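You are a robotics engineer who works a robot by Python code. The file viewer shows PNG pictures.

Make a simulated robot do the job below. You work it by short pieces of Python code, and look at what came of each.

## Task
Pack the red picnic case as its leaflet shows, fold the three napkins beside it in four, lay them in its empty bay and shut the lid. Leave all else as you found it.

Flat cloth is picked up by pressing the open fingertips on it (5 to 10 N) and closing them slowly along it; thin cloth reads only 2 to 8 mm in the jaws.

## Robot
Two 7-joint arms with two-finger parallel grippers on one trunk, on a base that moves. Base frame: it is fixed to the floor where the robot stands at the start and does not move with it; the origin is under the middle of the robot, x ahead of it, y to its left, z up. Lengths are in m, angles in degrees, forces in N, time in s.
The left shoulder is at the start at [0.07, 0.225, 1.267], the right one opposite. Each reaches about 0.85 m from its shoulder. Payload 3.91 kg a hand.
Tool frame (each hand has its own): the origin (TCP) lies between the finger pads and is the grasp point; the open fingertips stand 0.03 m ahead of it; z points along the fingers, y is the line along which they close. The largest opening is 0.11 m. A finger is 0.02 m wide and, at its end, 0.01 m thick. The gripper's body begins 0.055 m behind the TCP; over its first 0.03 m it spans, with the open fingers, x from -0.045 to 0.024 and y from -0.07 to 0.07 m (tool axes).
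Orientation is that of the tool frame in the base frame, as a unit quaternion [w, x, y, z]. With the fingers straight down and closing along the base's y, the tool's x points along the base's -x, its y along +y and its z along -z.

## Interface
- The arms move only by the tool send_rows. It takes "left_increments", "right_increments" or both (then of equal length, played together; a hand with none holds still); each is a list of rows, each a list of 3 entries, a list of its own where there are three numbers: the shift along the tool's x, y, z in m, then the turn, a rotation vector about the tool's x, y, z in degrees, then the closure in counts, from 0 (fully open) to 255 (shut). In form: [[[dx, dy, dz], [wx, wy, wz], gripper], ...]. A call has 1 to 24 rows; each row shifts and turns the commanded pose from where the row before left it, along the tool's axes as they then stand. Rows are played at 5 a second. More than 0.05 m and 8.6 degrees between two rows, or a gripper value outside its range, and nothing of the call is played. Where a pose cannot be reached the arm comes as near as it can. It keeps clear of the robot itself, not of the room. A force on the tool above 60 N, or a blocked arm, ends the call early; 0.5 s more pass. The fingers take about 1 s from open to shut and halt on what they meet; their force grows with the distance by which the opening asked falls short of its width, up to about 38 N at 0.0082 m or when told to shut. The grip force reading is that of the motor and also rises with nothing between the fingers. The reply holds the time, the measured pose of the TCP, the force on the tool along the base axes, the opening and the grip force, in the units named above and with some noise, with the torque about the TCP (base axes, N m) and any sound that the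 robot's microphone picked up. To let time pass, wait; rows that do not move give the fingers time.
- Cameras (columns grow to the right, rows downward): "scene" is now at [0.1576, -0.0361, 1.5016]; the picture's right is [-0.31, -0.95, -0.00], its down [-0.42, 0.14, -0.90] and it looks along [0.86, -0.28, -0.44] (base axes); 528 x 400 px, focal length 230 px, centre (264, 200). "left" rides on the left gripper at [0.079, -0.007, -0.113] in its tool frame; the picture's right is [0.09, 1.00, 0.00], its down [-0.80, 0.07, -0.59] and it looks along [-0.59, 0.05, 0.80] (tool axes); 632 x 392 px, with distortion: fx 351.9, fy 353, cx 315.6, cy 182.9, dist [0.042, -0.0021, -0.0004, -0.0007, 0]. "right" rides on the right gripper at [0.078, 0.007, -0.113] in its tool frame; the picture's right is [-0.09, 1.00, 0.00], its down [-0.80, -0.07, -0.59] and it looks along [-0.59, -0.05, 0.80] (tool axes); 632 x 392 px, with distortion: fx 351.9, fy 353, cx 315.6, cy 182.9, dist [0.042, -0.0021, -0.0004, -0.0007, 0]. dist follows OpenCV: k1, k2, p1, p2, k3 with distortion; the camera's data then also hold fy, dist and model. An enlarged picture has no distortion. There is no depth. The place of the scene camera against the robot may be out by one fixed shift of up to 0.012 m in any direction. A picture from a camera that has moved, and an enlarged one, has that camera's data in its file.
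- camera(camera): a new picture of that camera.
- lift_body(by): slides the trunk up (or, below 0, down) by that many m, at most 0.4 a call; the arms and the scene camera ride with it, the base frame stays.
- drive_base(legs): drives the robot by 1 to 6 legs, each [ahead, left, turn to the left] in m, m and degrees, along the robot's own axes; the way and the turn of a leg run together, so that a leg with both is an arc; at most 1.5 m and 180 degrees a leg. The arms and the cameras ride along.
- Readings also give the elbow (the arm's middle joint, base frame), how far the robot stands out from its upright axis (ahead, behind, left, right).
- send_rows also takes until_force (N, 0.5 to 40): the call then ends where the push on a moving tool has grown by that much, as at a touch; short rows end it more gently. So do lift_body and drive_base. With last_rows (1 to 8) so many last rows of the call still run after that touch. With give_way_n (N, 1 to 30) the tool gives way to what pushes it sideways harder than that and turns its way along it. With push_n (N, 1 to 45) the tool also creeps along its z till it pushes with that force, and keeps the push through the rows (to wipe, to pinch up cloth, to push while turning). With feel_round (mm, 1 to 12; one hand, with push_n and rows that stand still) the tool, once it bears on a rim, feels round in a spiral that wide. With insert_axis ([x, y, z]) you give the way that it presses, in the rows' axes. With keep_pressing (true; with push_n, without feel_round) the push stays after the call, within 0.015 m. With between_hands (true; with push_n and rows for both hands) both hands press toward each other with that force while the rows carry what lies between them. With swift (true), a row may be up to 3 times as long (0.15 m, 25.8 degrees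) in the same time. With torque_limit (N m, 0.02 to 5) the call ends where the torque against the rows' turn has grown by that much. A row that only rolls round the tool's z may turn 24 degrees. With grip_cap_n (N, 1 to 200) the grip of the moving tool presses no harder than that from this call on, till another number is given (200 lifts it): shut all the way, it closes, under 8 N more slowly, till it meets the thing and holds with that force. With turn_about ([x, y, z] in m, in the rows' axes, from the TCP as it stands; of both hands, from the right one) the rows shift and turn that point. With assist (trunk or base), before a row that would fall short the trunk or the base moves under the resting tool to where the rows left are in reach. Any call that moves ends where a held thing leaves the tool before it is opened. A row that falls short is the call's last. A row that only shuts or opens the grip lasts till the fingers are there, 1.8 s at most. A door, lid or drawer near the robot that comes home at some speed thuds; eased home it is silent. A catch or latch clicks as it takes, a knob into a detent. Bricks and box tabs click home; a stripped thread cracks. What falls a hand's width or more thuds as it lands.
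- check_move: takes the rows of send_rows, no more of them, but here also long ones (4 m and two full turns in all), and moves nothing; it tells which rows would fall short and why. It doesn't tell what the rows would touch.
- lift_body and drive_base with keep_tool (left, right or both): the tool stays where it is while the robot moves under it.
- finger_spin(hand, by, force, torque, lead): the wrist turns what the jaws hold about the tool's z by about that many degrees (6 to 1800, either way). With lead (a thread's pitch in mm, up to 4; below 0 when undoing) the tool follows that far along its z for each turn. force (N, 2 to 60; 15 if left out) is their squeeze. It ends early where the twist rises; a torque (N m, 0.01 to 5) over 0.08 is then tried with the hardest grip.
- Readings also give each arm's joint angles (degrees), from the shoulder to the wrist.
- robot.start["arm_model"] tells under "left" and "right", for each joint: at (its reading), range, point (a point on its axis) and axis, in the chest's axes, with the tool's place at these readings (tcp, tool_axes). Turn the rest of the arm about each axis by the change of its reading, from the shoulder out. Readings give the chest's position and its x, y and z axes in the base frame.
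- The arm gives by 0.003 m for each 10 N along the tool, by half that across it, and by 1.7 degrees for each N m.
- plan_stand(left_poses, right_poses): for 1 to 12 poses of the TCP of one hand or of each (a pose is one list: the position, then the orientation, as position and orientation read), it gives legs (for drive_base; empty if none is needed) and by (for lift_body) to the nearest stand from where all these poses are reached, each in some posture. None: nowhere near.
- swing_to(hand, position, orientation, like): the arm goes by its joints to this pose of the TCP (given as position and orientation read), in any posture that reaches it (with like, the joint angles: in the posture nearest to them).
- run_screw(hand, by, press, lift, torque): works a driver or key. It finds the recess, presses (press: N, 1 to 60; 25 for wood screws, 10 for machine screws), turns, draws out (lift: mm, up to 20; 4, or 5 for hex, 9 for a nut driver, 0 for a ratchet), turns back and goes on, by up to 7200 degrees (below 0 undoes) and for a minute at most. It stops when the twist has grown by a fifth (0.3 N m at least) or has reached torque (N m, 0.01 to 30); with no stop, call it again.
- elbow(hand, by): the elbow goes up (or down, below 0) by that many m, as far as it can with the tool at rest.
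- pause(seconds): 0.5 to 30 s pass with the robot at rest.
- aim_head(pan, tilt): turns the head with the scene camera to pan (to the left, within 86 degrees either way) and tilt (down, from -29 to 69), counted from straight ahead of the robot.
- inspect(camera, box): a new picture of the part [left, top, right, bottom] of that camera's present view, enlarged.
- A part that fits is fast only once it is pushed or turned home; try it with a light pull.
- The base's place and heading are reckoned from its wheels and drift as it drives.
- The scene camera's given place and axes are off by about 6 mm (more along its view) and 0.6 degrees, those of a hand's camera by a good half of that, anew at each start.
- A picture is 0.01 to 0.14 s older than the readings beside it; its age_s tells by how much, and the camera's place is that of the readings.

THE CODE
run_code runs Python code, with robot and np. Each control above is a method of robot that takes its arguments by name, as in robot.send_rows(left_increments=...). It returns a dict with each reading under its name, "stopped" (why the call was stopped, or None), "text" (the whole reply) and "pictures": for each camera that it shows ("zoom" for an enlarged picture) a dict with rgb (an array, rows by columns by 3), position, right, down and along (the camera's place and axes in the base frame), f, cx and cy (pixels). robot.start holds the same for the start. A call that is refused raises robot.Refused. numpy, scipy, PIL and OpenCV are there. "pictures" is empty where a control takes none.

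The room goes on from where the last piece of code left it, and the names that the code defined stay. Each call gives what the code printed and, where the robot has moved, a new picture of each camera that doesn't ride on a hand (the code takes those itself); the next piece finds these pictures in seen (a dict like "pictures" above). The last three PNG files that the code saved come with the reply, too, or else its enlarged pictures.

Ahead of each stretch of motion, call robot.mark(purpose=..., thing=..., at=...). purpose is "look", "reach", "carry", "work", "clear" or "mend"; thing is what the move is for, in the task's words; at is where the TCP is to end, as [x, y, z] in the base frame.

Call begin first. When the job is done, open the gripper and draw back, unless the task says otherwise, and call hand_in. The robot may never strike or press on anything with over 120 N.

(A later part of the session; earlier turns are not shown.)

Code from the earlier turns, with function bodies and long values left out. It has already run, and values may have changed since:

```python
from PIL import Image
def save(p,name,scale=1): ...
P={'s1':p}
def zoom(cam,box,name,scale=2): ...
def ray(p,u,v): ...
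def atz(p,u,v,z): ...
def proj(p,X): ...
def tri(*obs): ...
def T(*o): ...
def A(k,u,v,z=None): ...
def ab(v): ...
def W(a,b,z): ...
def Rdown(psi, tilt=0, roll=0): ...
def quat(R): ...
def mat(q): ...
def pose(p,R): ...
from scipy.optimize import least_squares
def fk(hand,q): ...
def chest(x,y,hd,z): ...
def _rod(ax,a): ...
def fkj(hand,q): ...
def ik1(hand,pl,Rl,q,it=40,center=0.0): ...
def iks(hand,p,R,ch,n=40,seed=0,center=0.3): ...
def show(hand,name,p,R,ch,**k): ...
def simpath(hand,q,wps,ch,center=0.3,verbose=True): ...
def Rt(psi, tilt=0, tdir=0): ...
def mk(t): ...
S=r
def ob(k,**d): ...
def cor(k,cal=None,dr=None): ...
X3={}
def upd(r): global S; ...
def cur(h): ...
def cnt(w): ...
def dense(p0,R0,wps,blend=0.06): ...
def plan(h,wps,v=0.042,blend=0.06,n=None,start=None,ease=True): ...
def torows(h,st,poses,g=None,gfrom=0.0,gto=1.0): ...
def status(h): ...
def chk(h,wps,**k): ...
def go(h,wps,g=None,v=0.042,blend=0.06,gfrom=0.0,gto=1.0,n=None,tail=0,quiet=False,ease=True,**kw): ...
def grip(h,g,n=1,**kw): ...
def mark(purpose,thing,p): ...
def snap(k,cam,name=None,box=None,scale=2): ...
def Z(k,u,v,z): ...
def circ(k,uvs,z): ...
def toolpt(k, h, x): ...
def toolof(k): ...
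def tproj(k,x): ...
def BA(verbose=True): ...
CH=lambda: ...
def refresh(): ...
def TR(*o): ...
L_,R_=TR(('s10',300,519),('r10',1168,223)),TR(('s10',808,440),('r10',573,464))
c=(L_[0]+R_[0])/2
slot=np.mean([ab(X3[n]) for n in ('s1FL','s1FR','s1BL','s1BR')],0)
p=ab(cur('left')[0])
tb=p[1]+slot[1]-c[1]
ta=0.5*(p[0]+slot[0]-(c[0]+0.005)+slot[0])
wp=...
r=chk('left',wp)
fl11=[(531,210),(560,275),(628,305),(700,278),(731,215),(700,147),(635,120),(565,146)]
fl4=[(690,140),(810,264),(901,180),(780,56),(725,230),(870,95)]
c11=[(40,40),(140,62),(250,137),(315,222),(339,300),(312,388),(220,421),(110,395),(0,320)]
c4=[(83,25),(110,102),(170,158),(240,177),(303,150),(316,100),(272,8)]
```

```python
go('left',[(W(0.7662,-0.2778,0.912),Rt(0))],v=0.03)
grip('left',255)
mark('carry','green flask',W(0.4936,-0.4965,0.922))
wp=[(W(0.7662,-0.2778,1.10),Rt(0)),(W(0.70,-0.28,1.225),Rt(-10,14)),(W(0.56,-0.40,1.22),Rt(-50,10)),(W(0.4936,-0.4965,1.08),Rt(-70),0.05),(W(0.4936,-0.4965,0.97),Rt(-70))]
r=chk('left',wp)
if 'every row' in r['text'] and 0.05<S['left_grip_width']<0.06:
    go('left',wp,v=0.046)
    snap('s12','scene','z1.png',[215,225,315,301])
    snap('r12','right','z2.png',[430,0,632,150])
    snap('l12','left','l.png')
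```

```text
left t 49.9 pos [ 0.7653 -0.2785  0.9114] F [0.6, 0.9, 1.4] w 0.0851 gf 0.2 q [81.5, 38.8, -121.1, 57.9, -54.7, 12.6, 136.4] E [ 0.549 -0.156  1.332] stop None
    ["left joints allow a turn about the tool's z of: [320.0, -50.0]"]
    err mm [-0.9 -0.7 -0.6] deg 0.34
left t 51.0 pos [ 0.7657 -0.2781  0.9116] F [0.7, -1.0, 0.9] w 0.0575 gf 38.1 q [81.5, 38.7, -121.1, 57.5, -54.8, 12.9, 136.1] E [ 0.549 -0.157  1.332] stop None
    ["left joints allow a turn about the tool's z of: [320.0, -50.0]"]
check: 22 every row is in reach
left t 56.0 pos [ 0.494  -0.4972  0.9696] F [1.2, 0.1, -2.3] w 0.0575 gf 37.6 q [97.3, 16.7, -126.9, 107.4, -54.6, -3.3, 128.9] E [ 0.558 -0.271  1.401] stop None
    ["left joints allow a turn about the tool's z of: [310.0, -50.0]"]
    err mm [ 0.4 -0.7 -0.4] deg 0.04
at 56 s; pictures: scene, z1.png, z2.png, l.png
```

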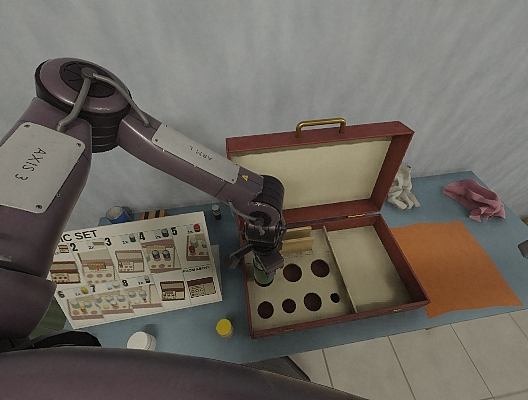

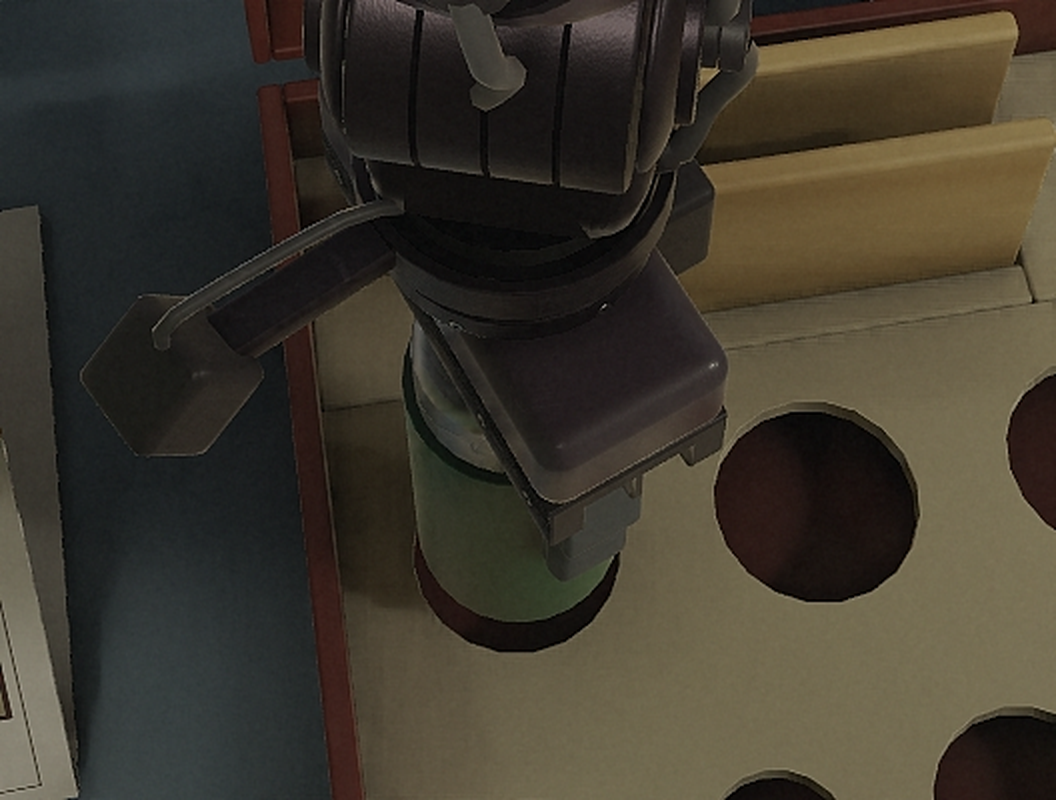

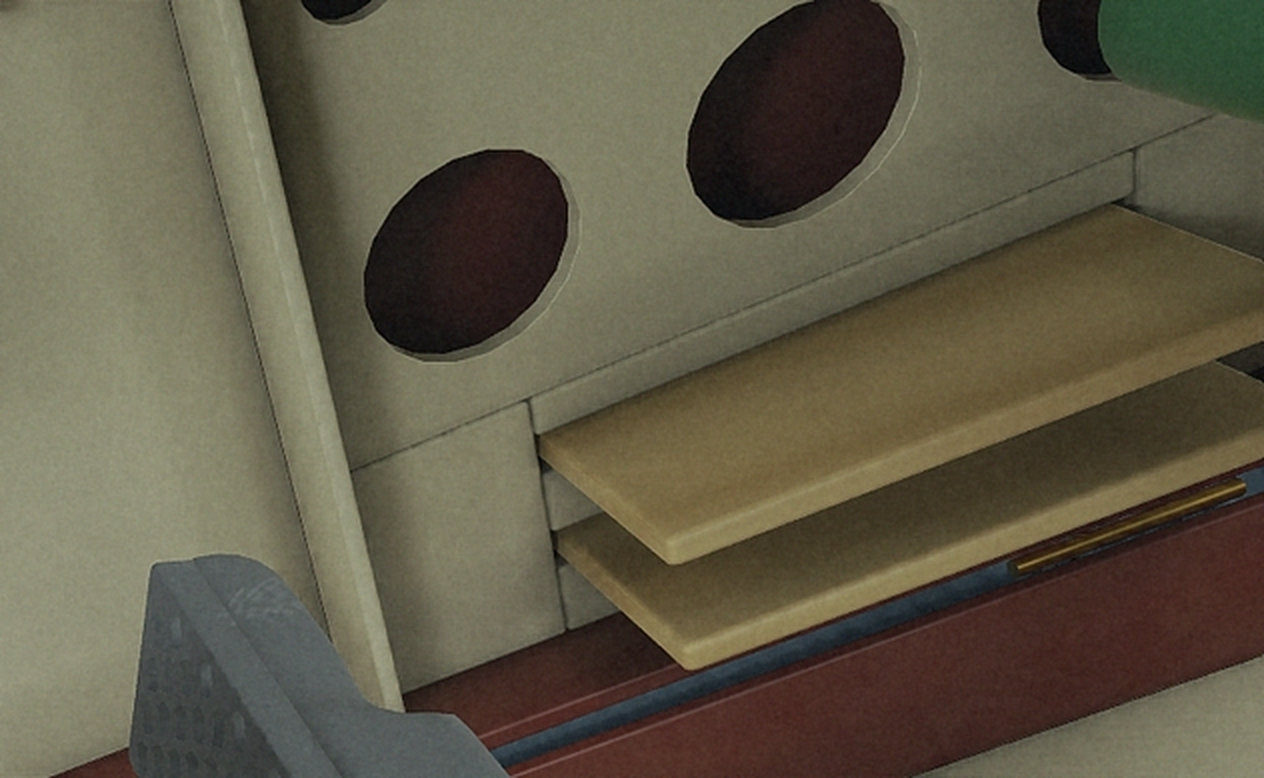

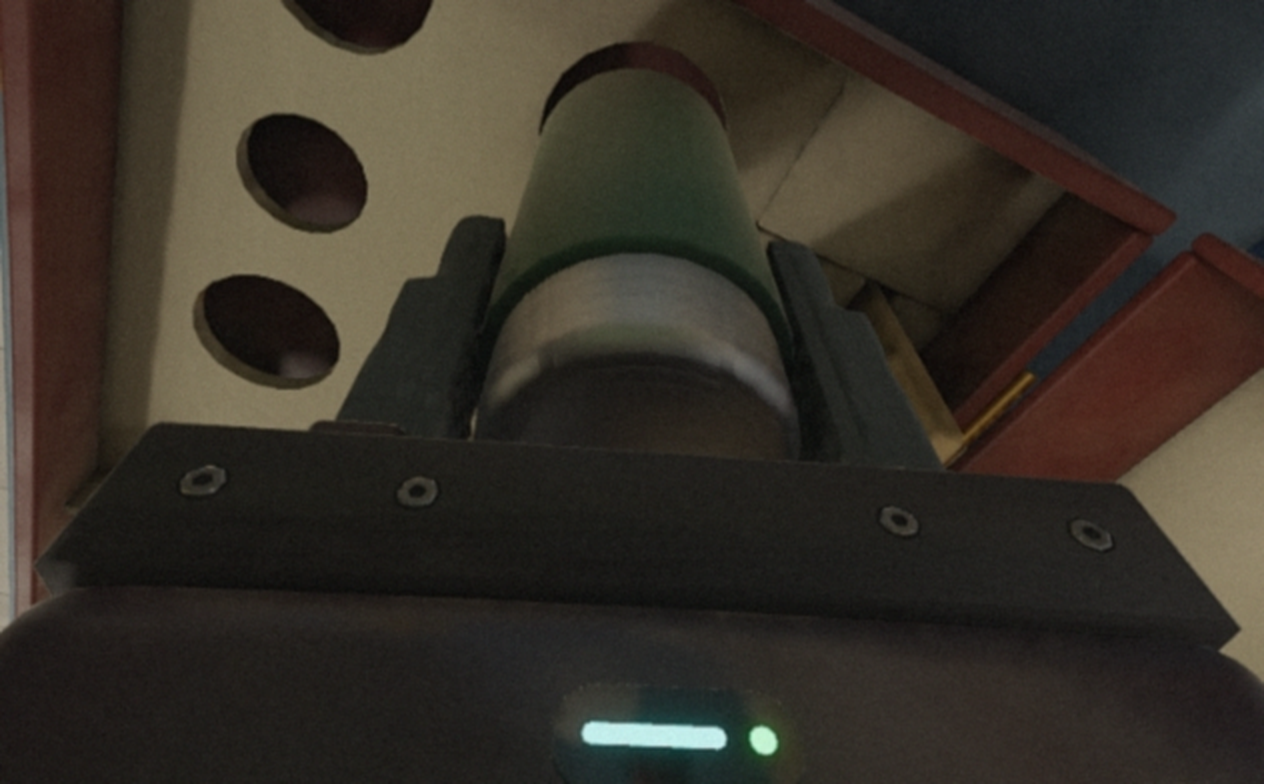

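```python
from scipy.ndimage import map_coordinates, gaussian_filter
from PIL import ImageDraw
def edgefit(k,c,z,r,ang=(0,360),srch=0.003,fixr=True,n=40,it=3,sign=0):
    q=cor(k); im=gaussian_filter(P[k]['rgb'].astype(float),(0.8,0.8,0)); c=np.array(c[:2],float); H,Wd=im.shape[:2]
    for _ in range(it):
        Q=[]
        for t in np.radians(np.linspace(ang[0],ang[1],n)):
            rr=r+np.linspace(-srch,srch,61); pts_=np.array([W(c[0]+x*np.cos(t),c[1]+x*np.sin(t),z) for x in rr]); uv=proj(q,pts_)-0.5
            if uv.min()<1 or uv[:,0].max()>Wd-2 or uv[:,1].max()>H-2: continue
            v=np.stack([map_coordinates(im[:,:,j],[uv[:,1],uv[:,0]],order=3,prefilter=False) for j in range(3)],1); g=np.gradient(v,axis=0)
            g=np.linalg.norm(g,axis=1) if sign==0 else sign*g.sum(1)
            i=np.argmax(g[2:-2])+2; Q.append([c[0]+rr[i]*np.cos(t),c[1]+rr[i]*np.sin(t)])
        Q=np.array(Q)
        s=least_squares(lambda x:np.r_[np.linalg.norm(Q-x[:2],axis=1)-x[2],(x[2]-r)*(100 if fixr else 0)],[c[0],c[1],r],loss='cauchy',f_scale=0.0003,x_scale=0.001)
        c=s.x[:2]; r=s.x[2] if not fixr else r; srch=max(srch*0.6,0.0012)
    return c,round(r,4),round(float(np.median(np.abs(s.fun[:-1])))*1000,2)
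def overlay(k,circs=(),lines=(),name='o.png',scale=2):
    q=cor(k); im=Image.fromarray(P[k]['rgb']); im=im.resize((im.width*scale,im.height*scale),Image.LANCZOS); d=ImageDraw.Draw(im)
    for (a,b,z,r,col) in circs:
        for u,v in proj(q,[W(a+r*np.cos(t),b+r*np.sin(t),z) for t in np.linspace(0,2*np.pi,60)])*scale: d.ellipse([u-1,v-1,u+1,v+1],fill=col)
    for L,col in lines:
        uv=proj(q,[W(*x) for x in L])*scale; d.line([tuple(x) for x in uv],fill=col,width=1)
        for u,v in uv: d.ellipse([u-2,v-2,u+2,v+2],outline=col)
    im.save(name)
snap('l12a','left',None,[230,0,400,105])
HZ=0.8555
for n,r0 in dict(A1=.030,A2=.030,A3=.030,B1=.025,B2=.0215,B3=.028,B4=.015).items(): print(n,edgefit('za',ab(X3[n]),HZ,r0,(100,260),fixr=False))
p=ab(cur('left')[0]); zb_=p[2]-0.0936
h1=edgefit('s12',(0.4938,-0.4965),HZ,0.0303,(110,250)); f1=edgefit('s12',p,zb_,0.029,(110,230))
h2=edgefit('l12a',(0.4938,-0.4965),HZ,0.0303,(45,175)); f2=edgefit('l12a',p,zb_,0.029,(50,170))
print(p,h1,f1,h1[0]-f1[0],h2,f2,h2[0]-f2[0],sep='\n')
overlay('s12',[(*h1[0],HZ,0.0303,'cyan'),(*f1[0],zb_,0.029,'yellow')],name='o1.png'); overlay('l12a',[(*h2[0],HZ,0.0303,'cyan'),(*f2[0],zb_,0.029,'yellow')],name='o2.png')
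```

```text
A1 (array([ 0.4941, -0.4963]), np.float64(0.0301), 0.08)
A2 (array([ 0.4931, -0.5861]), np.float64(0.0301), 0.08)
A3 (array([ 0.4918, -0.676 ]), np.float64(0.0299), 0.1)
B1 (array([ 0.4015, -0.4853]), np.float64(0.0233), 0.06)
B2 (array([ 0.4005, -0.5532]), np.float64(0.0202), 0.06)
B3 (array([ 0.3998, -0.6231]), np.float64(0.0262), 0.09)
B4 (array([ 0.3991, -0.691 ]), np.float64(0.0143), 0.07)
[ 0.494  -0.4972  0.9696]
(array([ 0.4943, -0.4963]), 0.0303, 0.08)
(array([ 0.4949, -0.4972]), 0.029, 0.04)
[-0.0006  0.0009]
(array([ 0.494 , -0.4975]), 0.0303, 0.1)
(array([ 0.4942, -0.4986]), 0.029, 0.04)
[-0.0002  0.0011]
at 56 s; pictures: o1.png, o2.png
```

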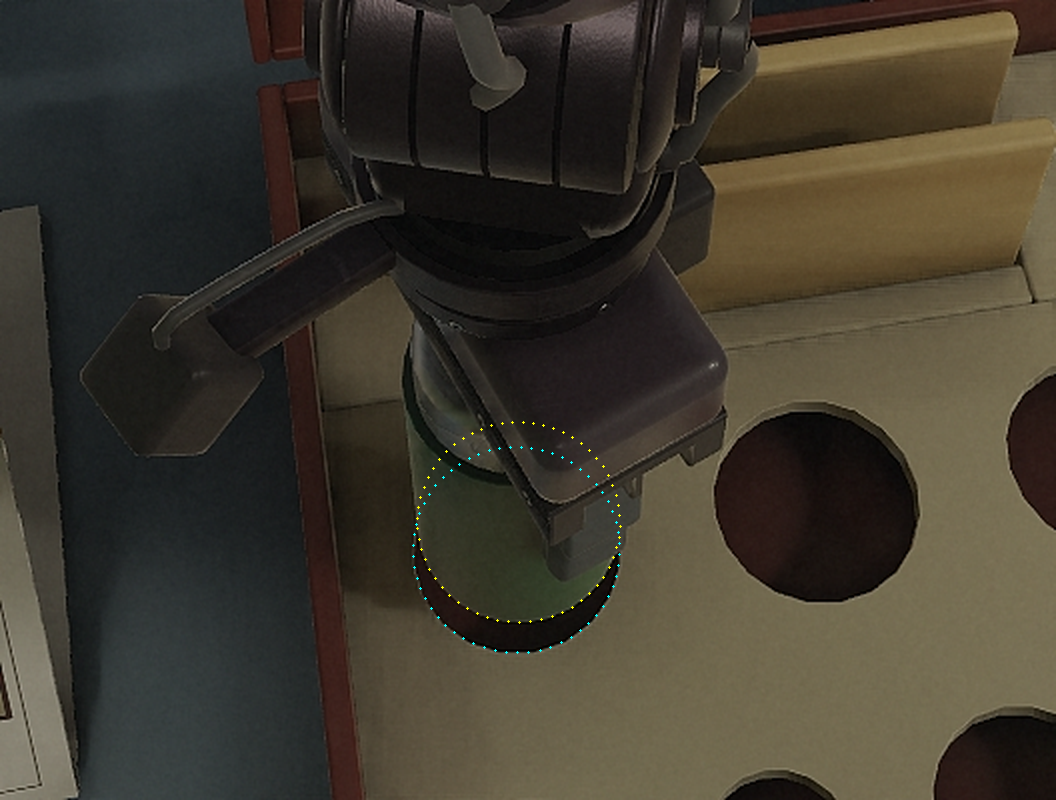

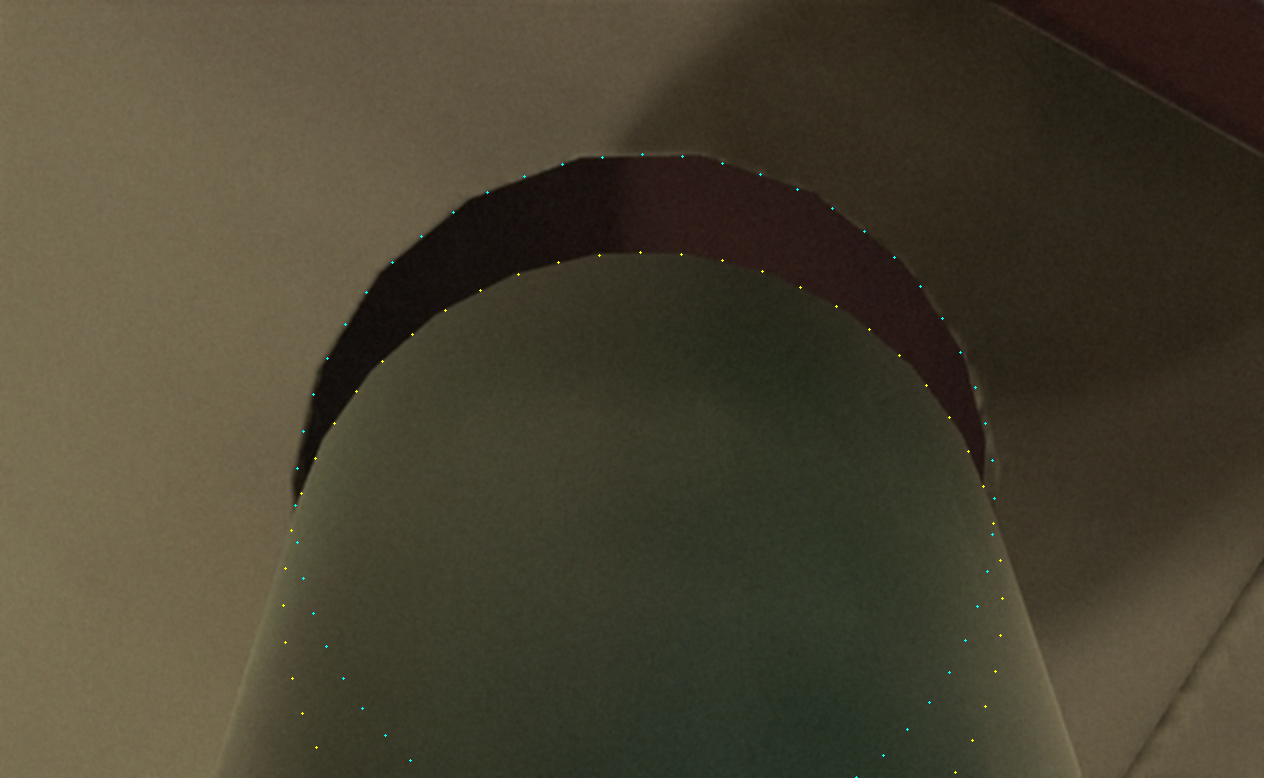

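```python
go('left',[(W(0.4936,-0.4961,0.958),Rt(-70))],v=0.008)
go('left',[(W(0.4936,-0.4961,0.914),Rt(-70))],v=0.008,until_force=10,ease=False)
snap('l12','left','l.png')
```

```text
left t 56.9 pos [ 0.4932 -0.4958  0.9579] F [1.3, 0.1, -2.1] w 0.0575 gf 38.4 q [95.4, 17.1, -126.4, 106.6, -54.9, -4.6, 127.9] E [ 0.56  -0.27   1.388] stop None
    ["left joints allow a turn about the tool's z of: [310.0, -50.0]"]
    err mm [-0.4  0.3 -0.1] deg 0.12
left t 59.3 pos [ 0.4945 -0.497   0.9195] F [-0.3, 0.0, -3.0] w 0.0575 gf 38.4 q [88.7, 16.7, -125.7, 101.3, -54.7, -8.0, 124.0] E [ 0.559 -0.272  1.351] stop stopped in row 6 (left hand): the force on the tool changed by as much as was asked; the commanded pose now lies on the row's line, as far along as the tool got
    ["left joints allow a turn about the tool's z of: [310.0, -60.0]", "stopped in row 6 (left hand): the force on the tool changed by as much as was asked; the commanded pose now lies on the row's line, as far along as the tool got"]
    err mm [ 0.9 -0.9  5.5] deg 0.12
at 59 s; pictures: scene, l.png
```

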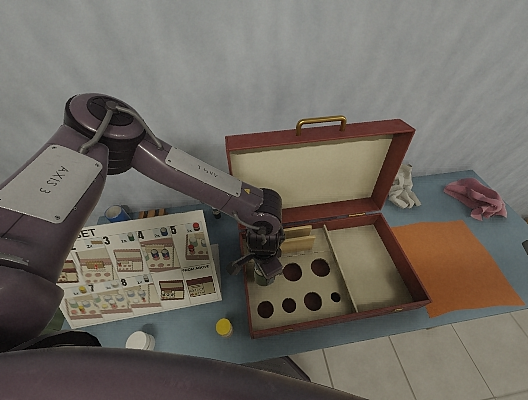

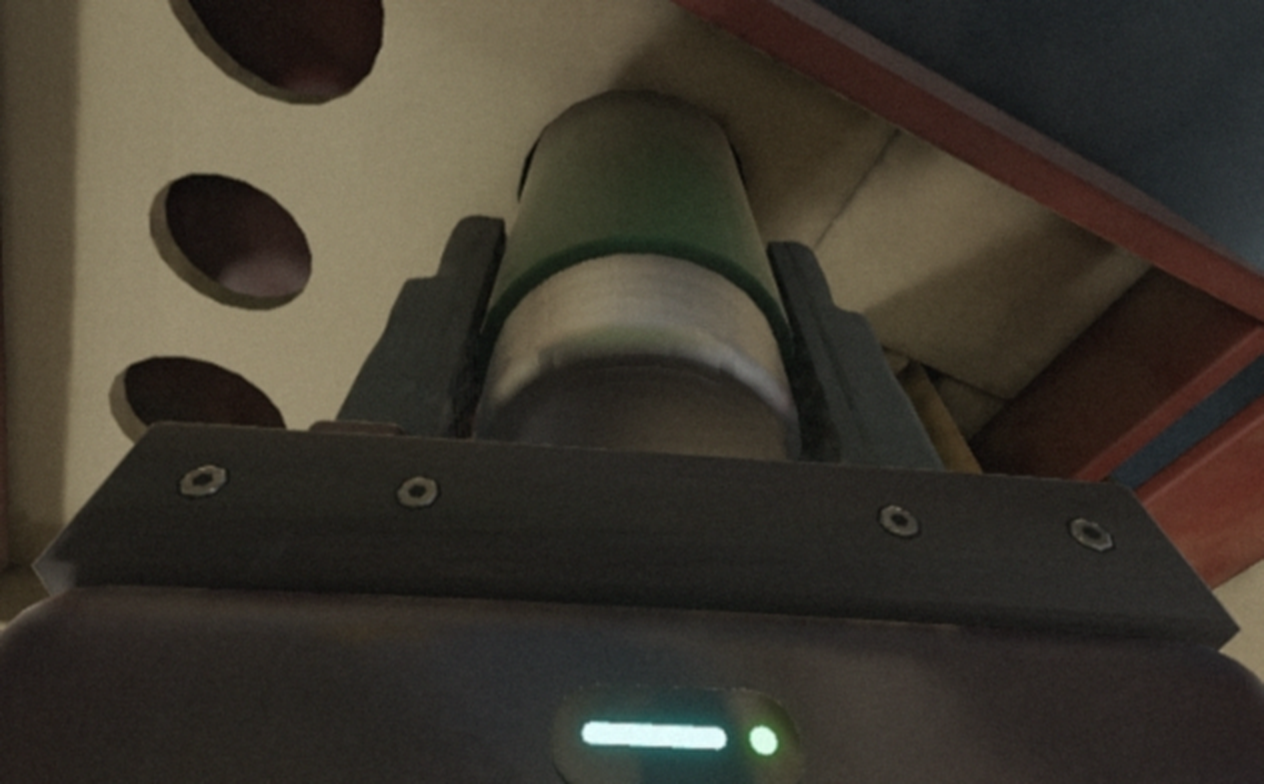

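```python
p10,R10=W(0.5629,-0.5901,0.9811),Rt(-90.4)
def TT(*o):
    X,e=TR(*o); return R10.T@(W(*X)-p10),e
print('box top',TT(('s10',822,130),('r10',1165,715)))
print('box bot',TT(('s10',808,197),('r10',1056,640)))
print('rail bot',TT(('s10',765,364),('r10',1153,430)))
print('finger tip',TT(('s10',632,393),('r10',972,432)))
# camera housing: corners in the scene picture, taken at y=-0.007-0.016
q=cor('s10')
for uv in [(217,82),(287,27),(333,32),(369,120),(297,181),(237,152),(322,96)]:
    o,d=ray(q,uv[0]/2,uv[1]/2); ol=R10.T@(o-p10); dl=R10.T@d
    print(uv,[np.round(ol+dl*(y-ol[1])/dl[1],3) for y in (-0.025,0.011)])
print(S['chest position'])
```

```text
box top (array([-0.0439, -0.0134, -0.0907]), [0.0003, 0.0003])
box bot (array([-0.0452, -0.0144, -0.0593]), [0.0008, 0.0008])
rail bot (array([-0.0233, -0.0549, -0.0535]), [0.0004, 0.0004])
finger tip (array([-0.0094, -0.0137,  0.0322]), [0.0008, 0.0008])
(217, 82) [array([ 0.103, -0.025, -0.162]), array([ 0.1  ,  0.011, -0.11 ])]
(287, 27) [array([ 0.088, -0.025, -0.178]), array([ 0.083,  0.011, -0.128])]
(333, 32) [array([ 0.079, -0.025, -0.174]), array([ 0.072,  0.011, -0.124])]
(369, 120) [array([ 0.071, -0.025, -0.139]), array([ 0.063,  0.011, -0.085])]
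(297, 181) [array([ 0.087, -0.025, -0.119]), array([ 0.081,  0.011, -0.062])]
(237, 152) [array([ 0.1  , -0.025, -0.134]), array([ 0.096,  0.011, -0.079])]
(322, 96) [array([ 0.081, -0.025, -0.151]), array([ 0.075,  0.011, -0.098])]
[0.2659, -0.3446, 1.3694]
at 59 s; pictures: none, as the robot has not moved
```

```python
mark('clear','green flask',W(0.494,-0.497,1.02))
grip('left',cnt(0.074))
mark('reach','left blue cup',W(0.790,-0.014,0.888))
wp=[(W(0.494,-0.497,1.03),Rt(-70),0.04),(W(0.54,-0.40,1.16),Rt(-45,8)),(W(0.72,-0.09,1.18),Rt(-5,18)),(W(0.785,-0.014,1.07),Rt(0,10),0.04),(W(0.787,-0.014,0.965),Rt(0,10))]
r=chk('left',wp); r2=chk('left',wp+[(W(0.790,-0.014,0.888),Rt(0,10))])
if 'every row' in r['text']:
    go('left',wp,v=0.047,g=cnt(0.085),gfrom=0.25,gto=0.7)
    snap('l13','left','l.png')
    snap('l13a','left',None,[200,0,440,150])
```

```text
left t 60.3 pos [ 0.4942 -0.4959  0.9194] F [1.3, 0.2, 1.9] w 0.0745 gf 0.2 q [88.7, 16.8, -125.7, 101.2, -54.7, -7.9, 123.9] E [ 0.559 -0.271  1.351] stop None
    ["left joints allow a turn about the tool's z of: [310.0, -60.0]"]
check: 23 left hand would fall short: row 14, 15 (row 14: joint 3, 5 at its end (1 is at the shoulder); short by 0.021 m and 2.0 degrees; another posture of the arm reaches the last pose; with assist the robot looks for a place from which the rows are in reach)
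check: 24 left hand would fall short: row 14 (row 14: joint 3, 5 at its end (1 is at the shoulder); short by 0.042 m and 5.0 degrees; another posture of the arm reaches the last pose; with assist the robot looks for a place from which the rows are in reach)
at 60 s; pictures: scene
```

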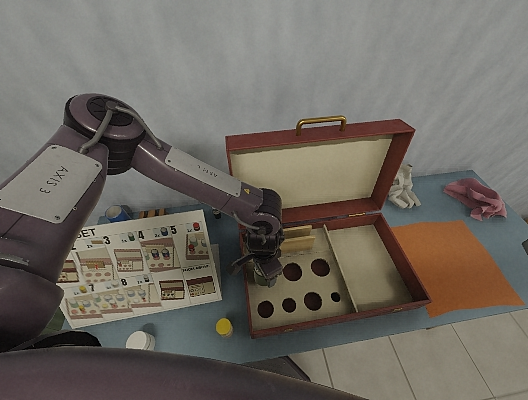

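```python
wp=[(W(0.494,-0.497,1.03),Rt(-70),0.04),(W(0.56,-0.39,1.16),Rt(-45,8)),(W(0.73,-0.22,1.16),Rt(-12,14)),(W(0.785,-0.014,1.06),Rt(0,10),0.04),(W(0.787,-0.014,0.965),Rt(0,10))]
r=chk('left',wp); r2=chk('left',wp+[(W(0.790,-0.014,0.888),Rt(0,10))])
if 'every row' in r['text']:
    go('left',wp,v=0.047,g=cnt(0.085),gfrom=0.25,gto=0.7)
    snap('l13','left','l.png')
    snap('l13a','left',None,[200,0,440,150])
```

```text
check: 22 every row is in reach
check: 24 every row is in reach
left t 65.2 pos [ 0.7869 -0.0136  0.9647] F [0.8, 0.1, 1.4] w 0.0855 gf 0.1 q [88.0, 67.9, -124.1, 57.4, -47.8, 14.8, 109.1] E [ 0.48  -0.025  1.361] stop None
    ["left joints allow a turn about the tool's z of: [290.0, -70.0]"]
    err mm [-0.1  0.4 -0.3] deg 0.23
at 65 s; pictures: scene, l.png
```

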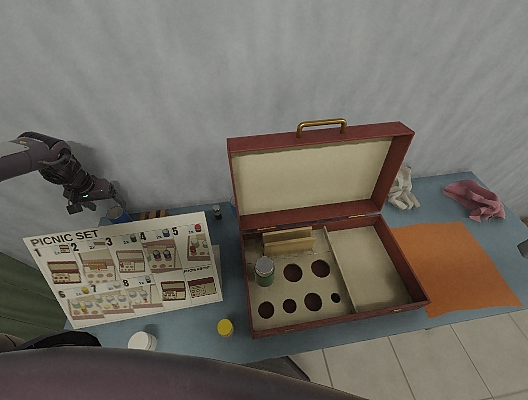

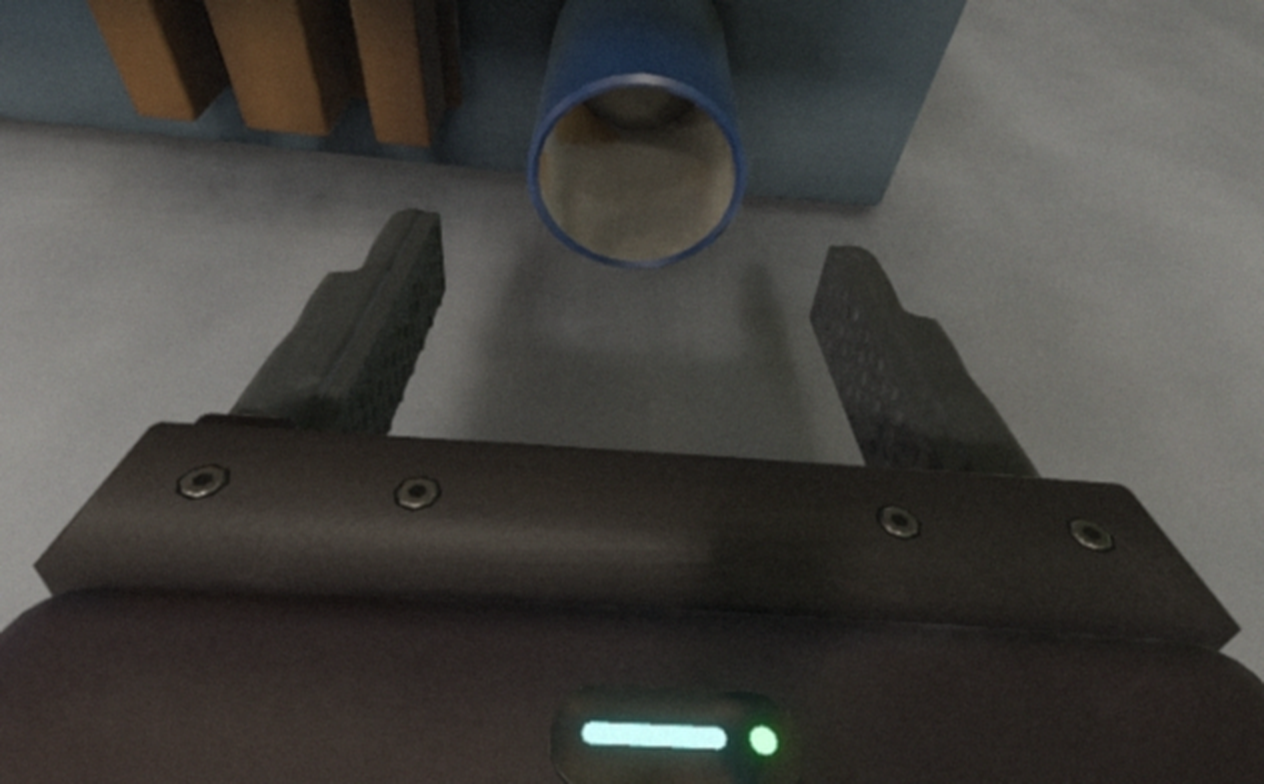

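```python
pts13=[(528,170),(560,240),(637,269),(715,242),(746,178),(722,108),(640,73),(560,103)]
for z in (0.894,0.898,0.902): print(z,circ('l13',pts13,z)[:2],circ('l4b',[(580,305),(650,371),(783,252),(710,185),(612,230),(745,332)],z)[:2],circ('l5',[(904,335),(965,390),(1086,300),(1015,247),(935,279),(1050,358)],z)[:2])
print(edgefit('l13a',(0.79,-0.014),0.898,0.029,fixr=False,srch=0.0015))
```

```text
0.894 (array([ 0.7948, -0.0131]), np.float64(0.0295)) (array([ 0.7934, -0.0121]), np.float64(0.029)) (array([ 0.7937, -0.0114]), np.float64(0.029))
0.898 (array([ 0.7923, -0.0133]), np.float64(0.0288)) (array([ 0.7918, -0.0141]), np.float64(0.0288)) (array([ 0.7913, -0.0141]), np.float64(0.0285))
0.902 (array([ 0.7898, -0.0135]), np.float64(0.0281)) (array([ 0.7902, -0.016 ]), np.float64(0.0285)) (array([ 0.789 , -0.0168]), np.float64(0.0279))
(array([ 0.7902, -0.0145]), np.float64(0.0279), 0.41)
at 65 s; pictures: none, as the robot has not moved
```

```python
go('left',[(W(0.7905,-0.0135,0.888),Rt(0,10))],v=0.025)
grip('left',255,grip_cap_n=14)
mark('carry','left blue cup',W(0.493,-0.584,0.896))
Rp=Rdown(-85,10)
wp=[(W(0.788,-0.02,1.05),Rt(0,10)),(W(0.73,-0.22,1.19),Rt(-12,16)),(W(0.58,-0.39,1.20),Rt(-45,10)),(W(0.4929,-0.5845,1.08),Rp,0.05),(W(0.4929,-0.5845,0.945),Rp)]
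r=chk('left',wp)
if 'every row' in r['text'] and 0.05<S['left_grip_width']<0.06:
    go('left',wp,v=0.046)
    snap('s14','scene','z1.png',[245,235,335,303])
    snap('r14','right','z2.png',[480,0,632,110])
    snap('l14','left','l.png',[230,0,400,105])
```

```text
left t 66.6 pos [ 0.7893 -0.0144  0.8875] F [0.8, 0.7, 1.8] w 0.0855 gf 0.0 q [71.6, 58.2, -121.5, 43.6, -36.9, 20.7, 113.1] E [ 0.501 -0.061  1.313] stop None
    ["left joints allow a turn about the tool's z of: [300.0, -330.0]"]
    err mm [-1.2 -0.9 -0.5] deg 0.23
left t 69.4 pos [ 0.7898 -0.0142  0.8882] F [0.9, 1.1, 2.1] w 0.0568 gf 10.9 q [71.5, 58.0, -121.3, 43.2, -37.3, 20.7, 113.0] E [ 0.501 -0.061  1.312] stop None
    ["left joints allow a turn about the tool's z of: [300.0, -330.0]"]
check: 24 every row is in reach
left t 75.0 pos [ 0.4943 -0.5851  0.9425] F [1.2, 0.1, 2.0] w 0.0568 gf 11.9 q [91.0, 8.7, -125.4, 95.6, -45.6, -6.2, 111.8] E [ 0.551 -0.313  1.37 ] stop None
    ["left joints allow a turn about the tool's z of: [300.0, -80.0]"]
    err mm [ 1.4 -0.6 -2.5] deg 0.25
at 75 s; pictures: scene, z1.png, z2.png, l.png
```

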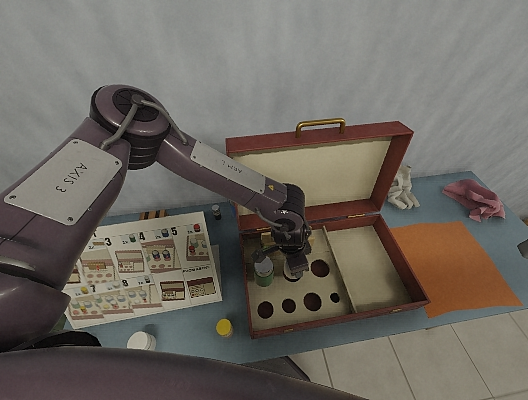

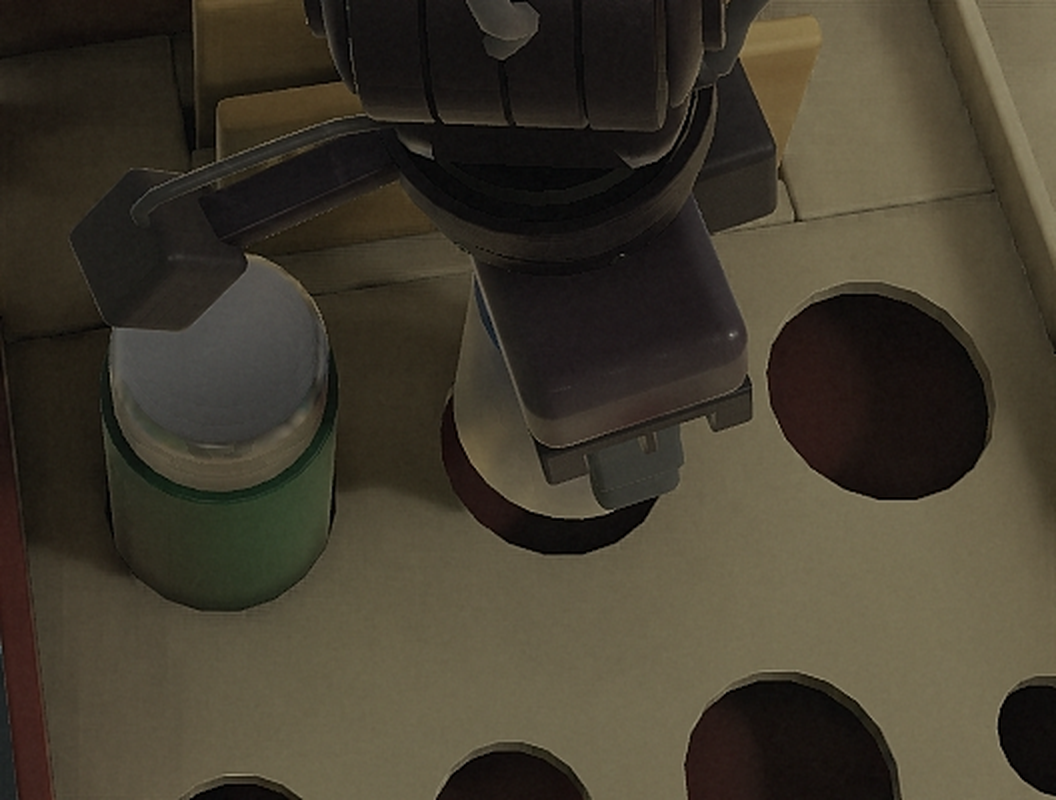

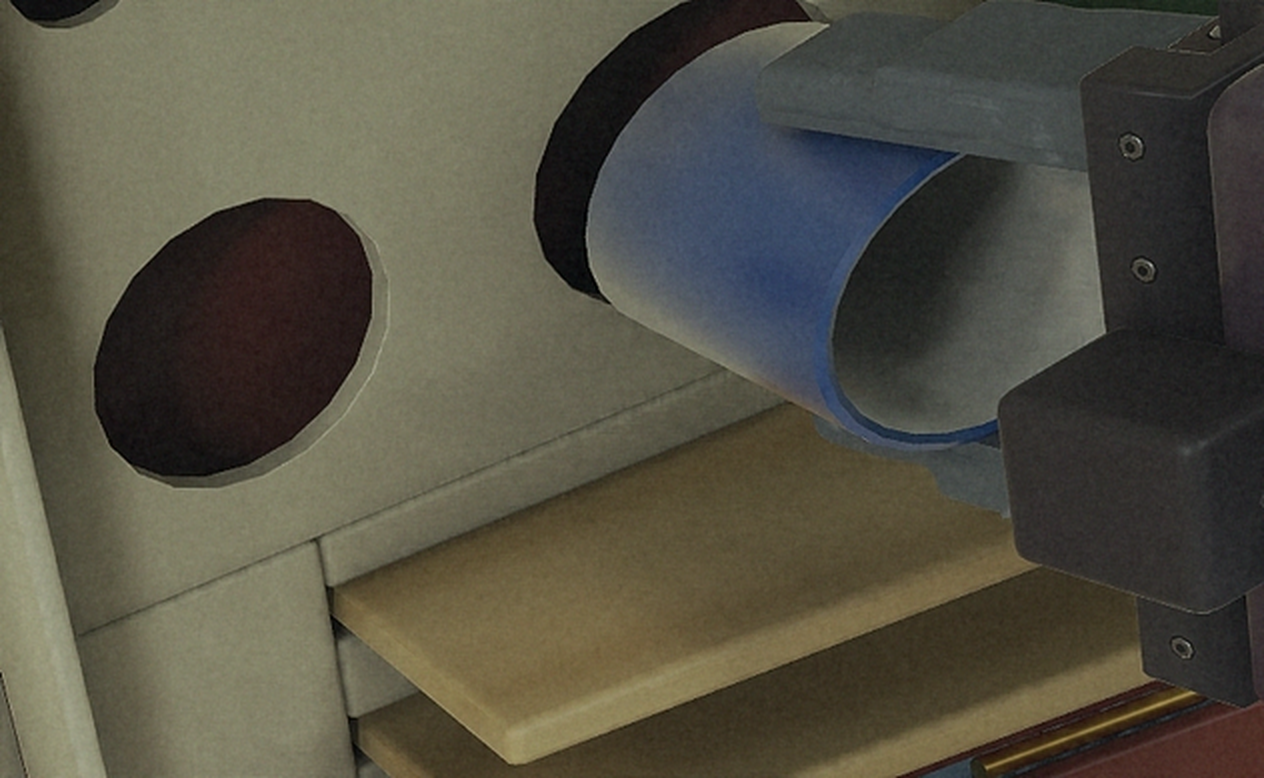

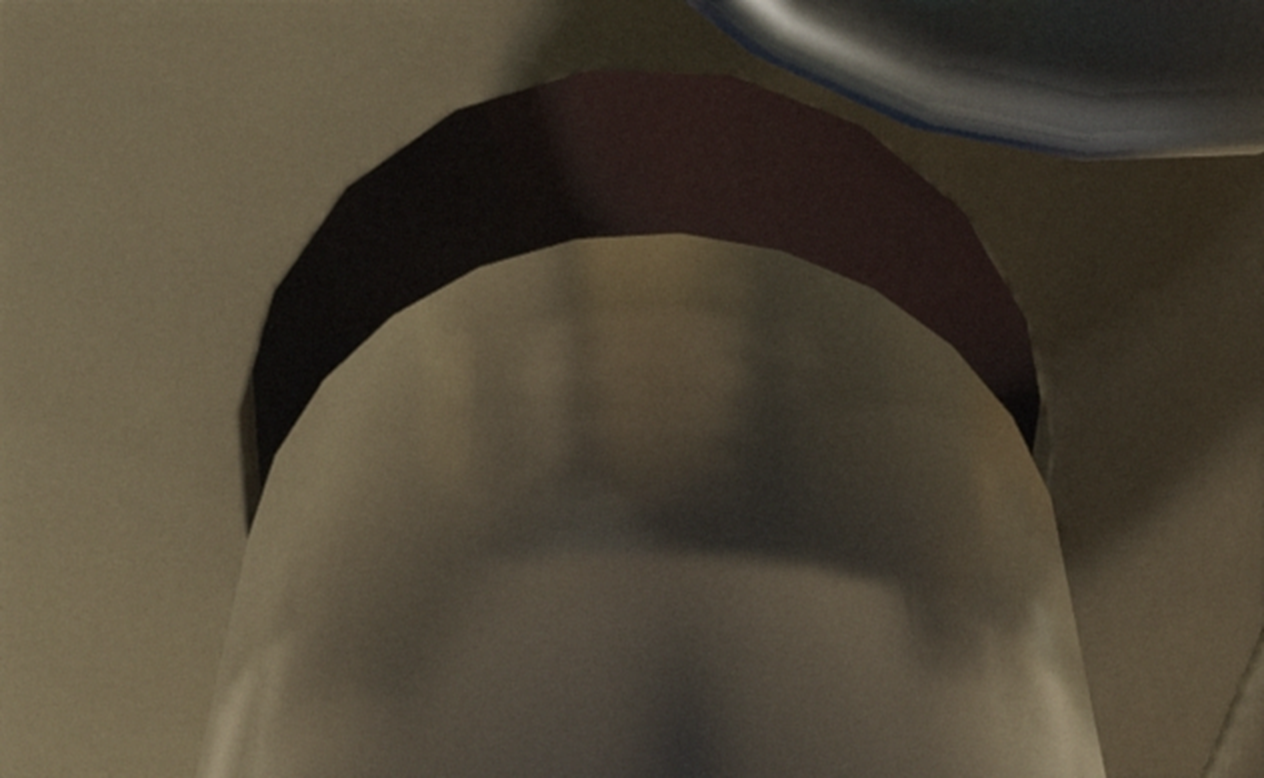

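```python
HOLE={'A2':(0.4931,-0.5861,0.0301),'A3':(0.4918,-0.676,0.030),'B1':(0.4015,-0.4853,0.0233),'B2':(0.4005,-0.5532,0.0202),'B3':(0.3998,-0.6231,0.0262),'B4':(0.3991,-0.691,0.0143)}
def offset(ks,hole,c,zb_,r,half=55,srch=0.003):
    h=HOLE[hole]; rows=[];rhs=[]
    for i,k in enumerate(ks):
        cp=ab(cor(k)['position']); d=cp[:2]-np.array(h[:2]); t=np.degrees(np.arctan2(d[1],d[0]))
        hf=edgefit(k,h[:2],HZ,h[2],(t-half,t+half),srch=0.0025,sign=1); ff=edgefit(k,c,zb_,r,(t-half,t+half),srch=srch,sign=-1)
        sl=d/(cp[2]-zb_); o=hf[0]-ff[0]; print(k,'hole',hf,'item',ff,'off',o)
        rows+= [[1,0,sl[0]],[0,1,sl[1]]]; rhs+=list(o)
        overlay(k,[(*hf[0],HZ,h[2],'cyan'),(*ff[0],zb_,r,'yellow')],name=f'o{i}.png')
    rows.append([0,0,0.15]); rhs.append(0)
    s=np.linalg.lstsq(np.array(rows),np.array(rhs),rcond=None)[0]; print('move by',s[:2],'dz',s[2],'res',np.array(rows)@s-rhs); return s
p=ab(cur('left')[0]); o=offset(['s14','r14','l14'],'A2',(p[0],p[1]-0.0025),p[2]-0.070,0.0288)
```

```text
s14 hole (array([ 0.4931, -0.586 ]), 0.0301, 0.1) item (array([ 0.495 , -0.5876]), 0.0288, 0.08) off [-0.002   0.0016]
r14 hole (array([ 0.493 , -0.5868]), 0.0301, 0.09) item (array([ 0.4954, -0.5866]), 0.0288, 0.04) off [-0.0024 -0.0002]
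l14 hole (array([ 0.4928, -0.5877]), 0.0301, 0.12) item (array([ 0.494, -0.59 ]), 0.0288, 0.08) off [-0.0012  0.0022]
move by [-0.0011  0.001 ] dz 0.002288629356474101 res [ 0.     -0.0001  0.0001  0.     -0.0001  0.0001  0.0003]
at 75 s; pictures: o0.png, o1.png, o2.png
```

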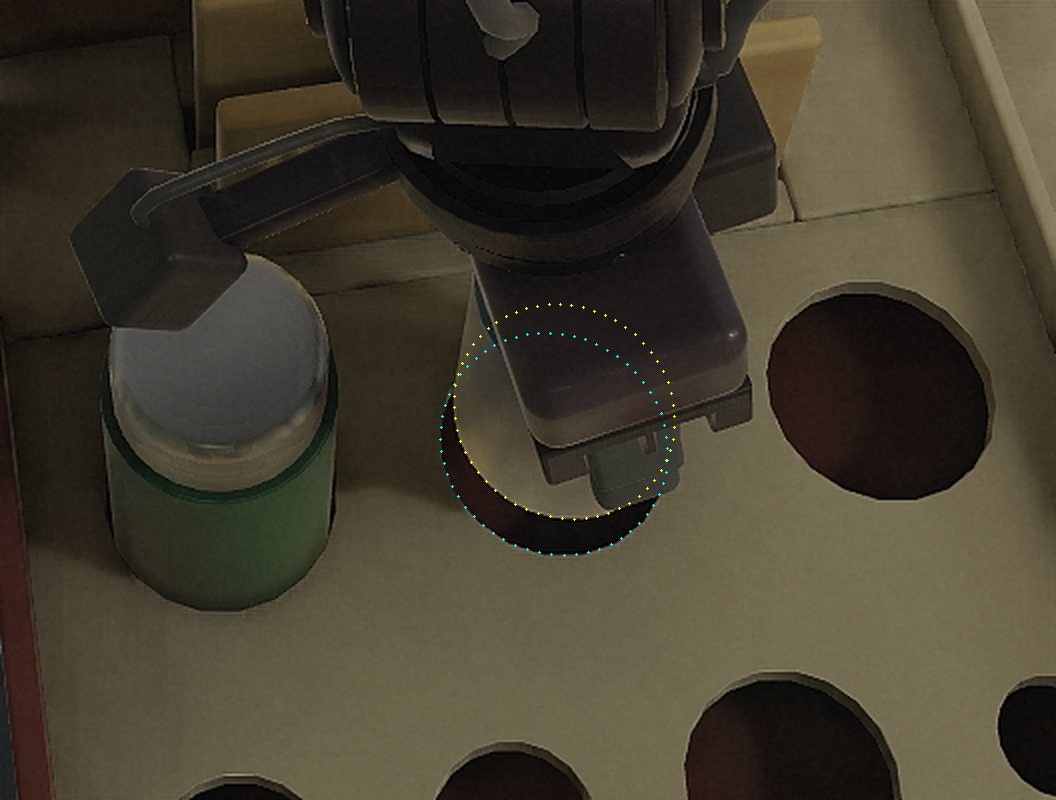

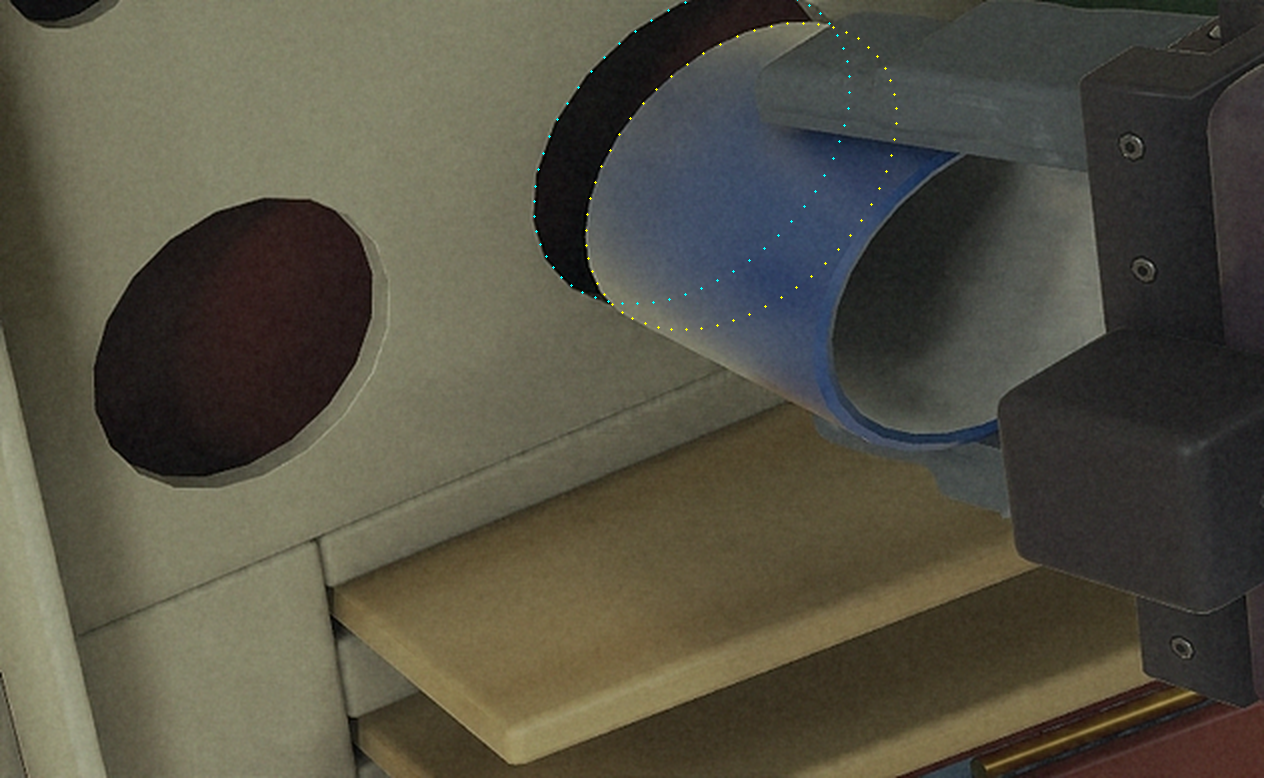

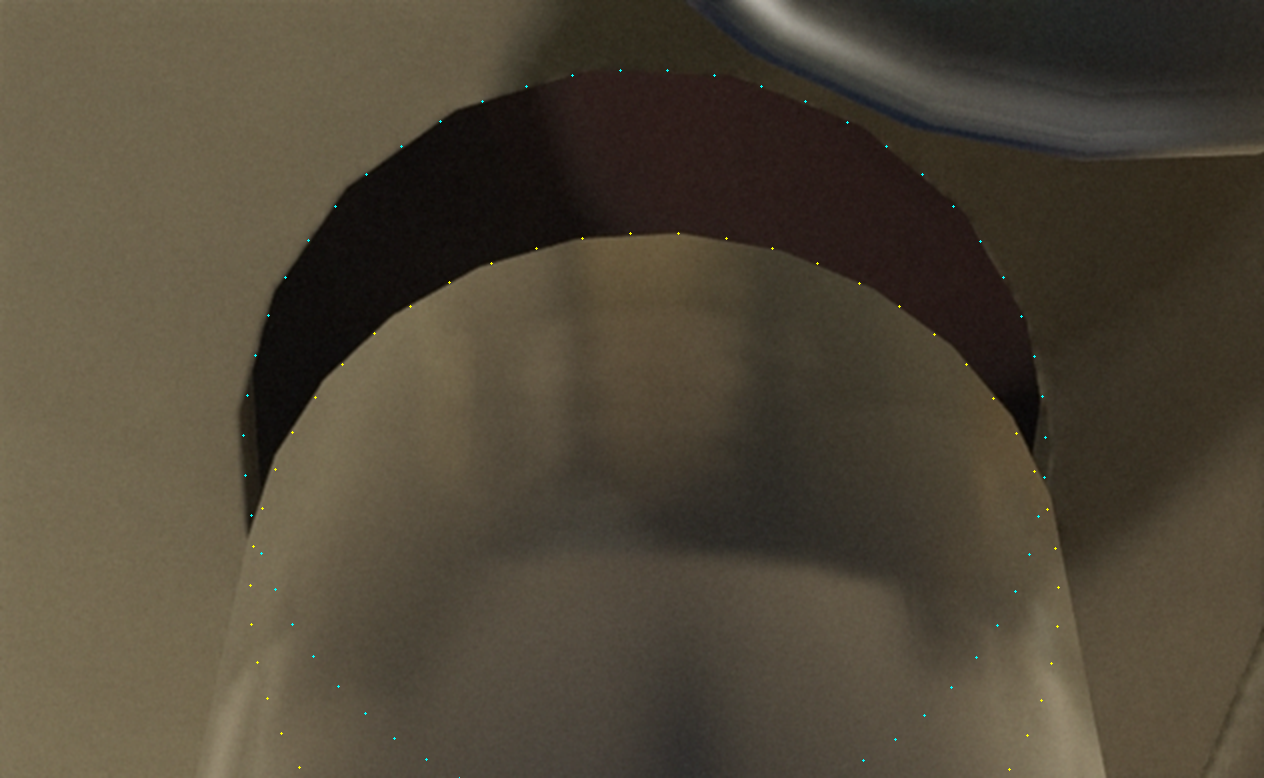

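```python
def insert(o,R,z1,z2,force=9):
    p=ab(cur('left')[0]); ta,tb=p[0]+o[0],p[1]+o[1]
    go('left',[(W(ta,tb,z1),R)],v=0.008)
    go('left',[(W(ta,tb,z2),R)],v=0.008,until_force=force,ease=False)
insert(o,Rp,0.931,0.890)
snap('l14','left','l.png')
```

```text
left t 75.8 pos [ 0.4926 -0.5846  0.9309] F [-0.2, 0.0, 1.7] w 0.0568 gf 11.3 q [89.4, 8.2, -126.0, 94.4, -44.8, -7.0, 111.1] E [ 0.55  -0.316  1.362] stop None
    ["left joints allow a turn about the tool's z of: [300.0, -90.0]"]
    err mm [-0.5 -0.6 -0.1] deg 0.2
left t 78.4 pos [ 0.4934 -0.5841  0.894 ] F [1.0, 0.3, 1.1] w 0.0566 gf 11.8 q [82.5, 8.2, -125.4, 88.8, -43.6, -9.9, 105.6] E [ 0.546 -0.314  1.327] stop stopped in row 6 (left hand): the force on the tool changed by as much as was asked; the commanded pose now lies on the row's line, as far along as the tool got
    ["left joints allow a turn about the tool's z of: [290.0, -230.0]", "stopped in row 6 (left hand): the force on the tool changed by as much as was asked; the commanded pose now lies on the row's line, as far along as the tool got"]
    err mm [ 0.2 -0.   4. ] deg 0.25
at 78 s; pictures: scene, l.png
```

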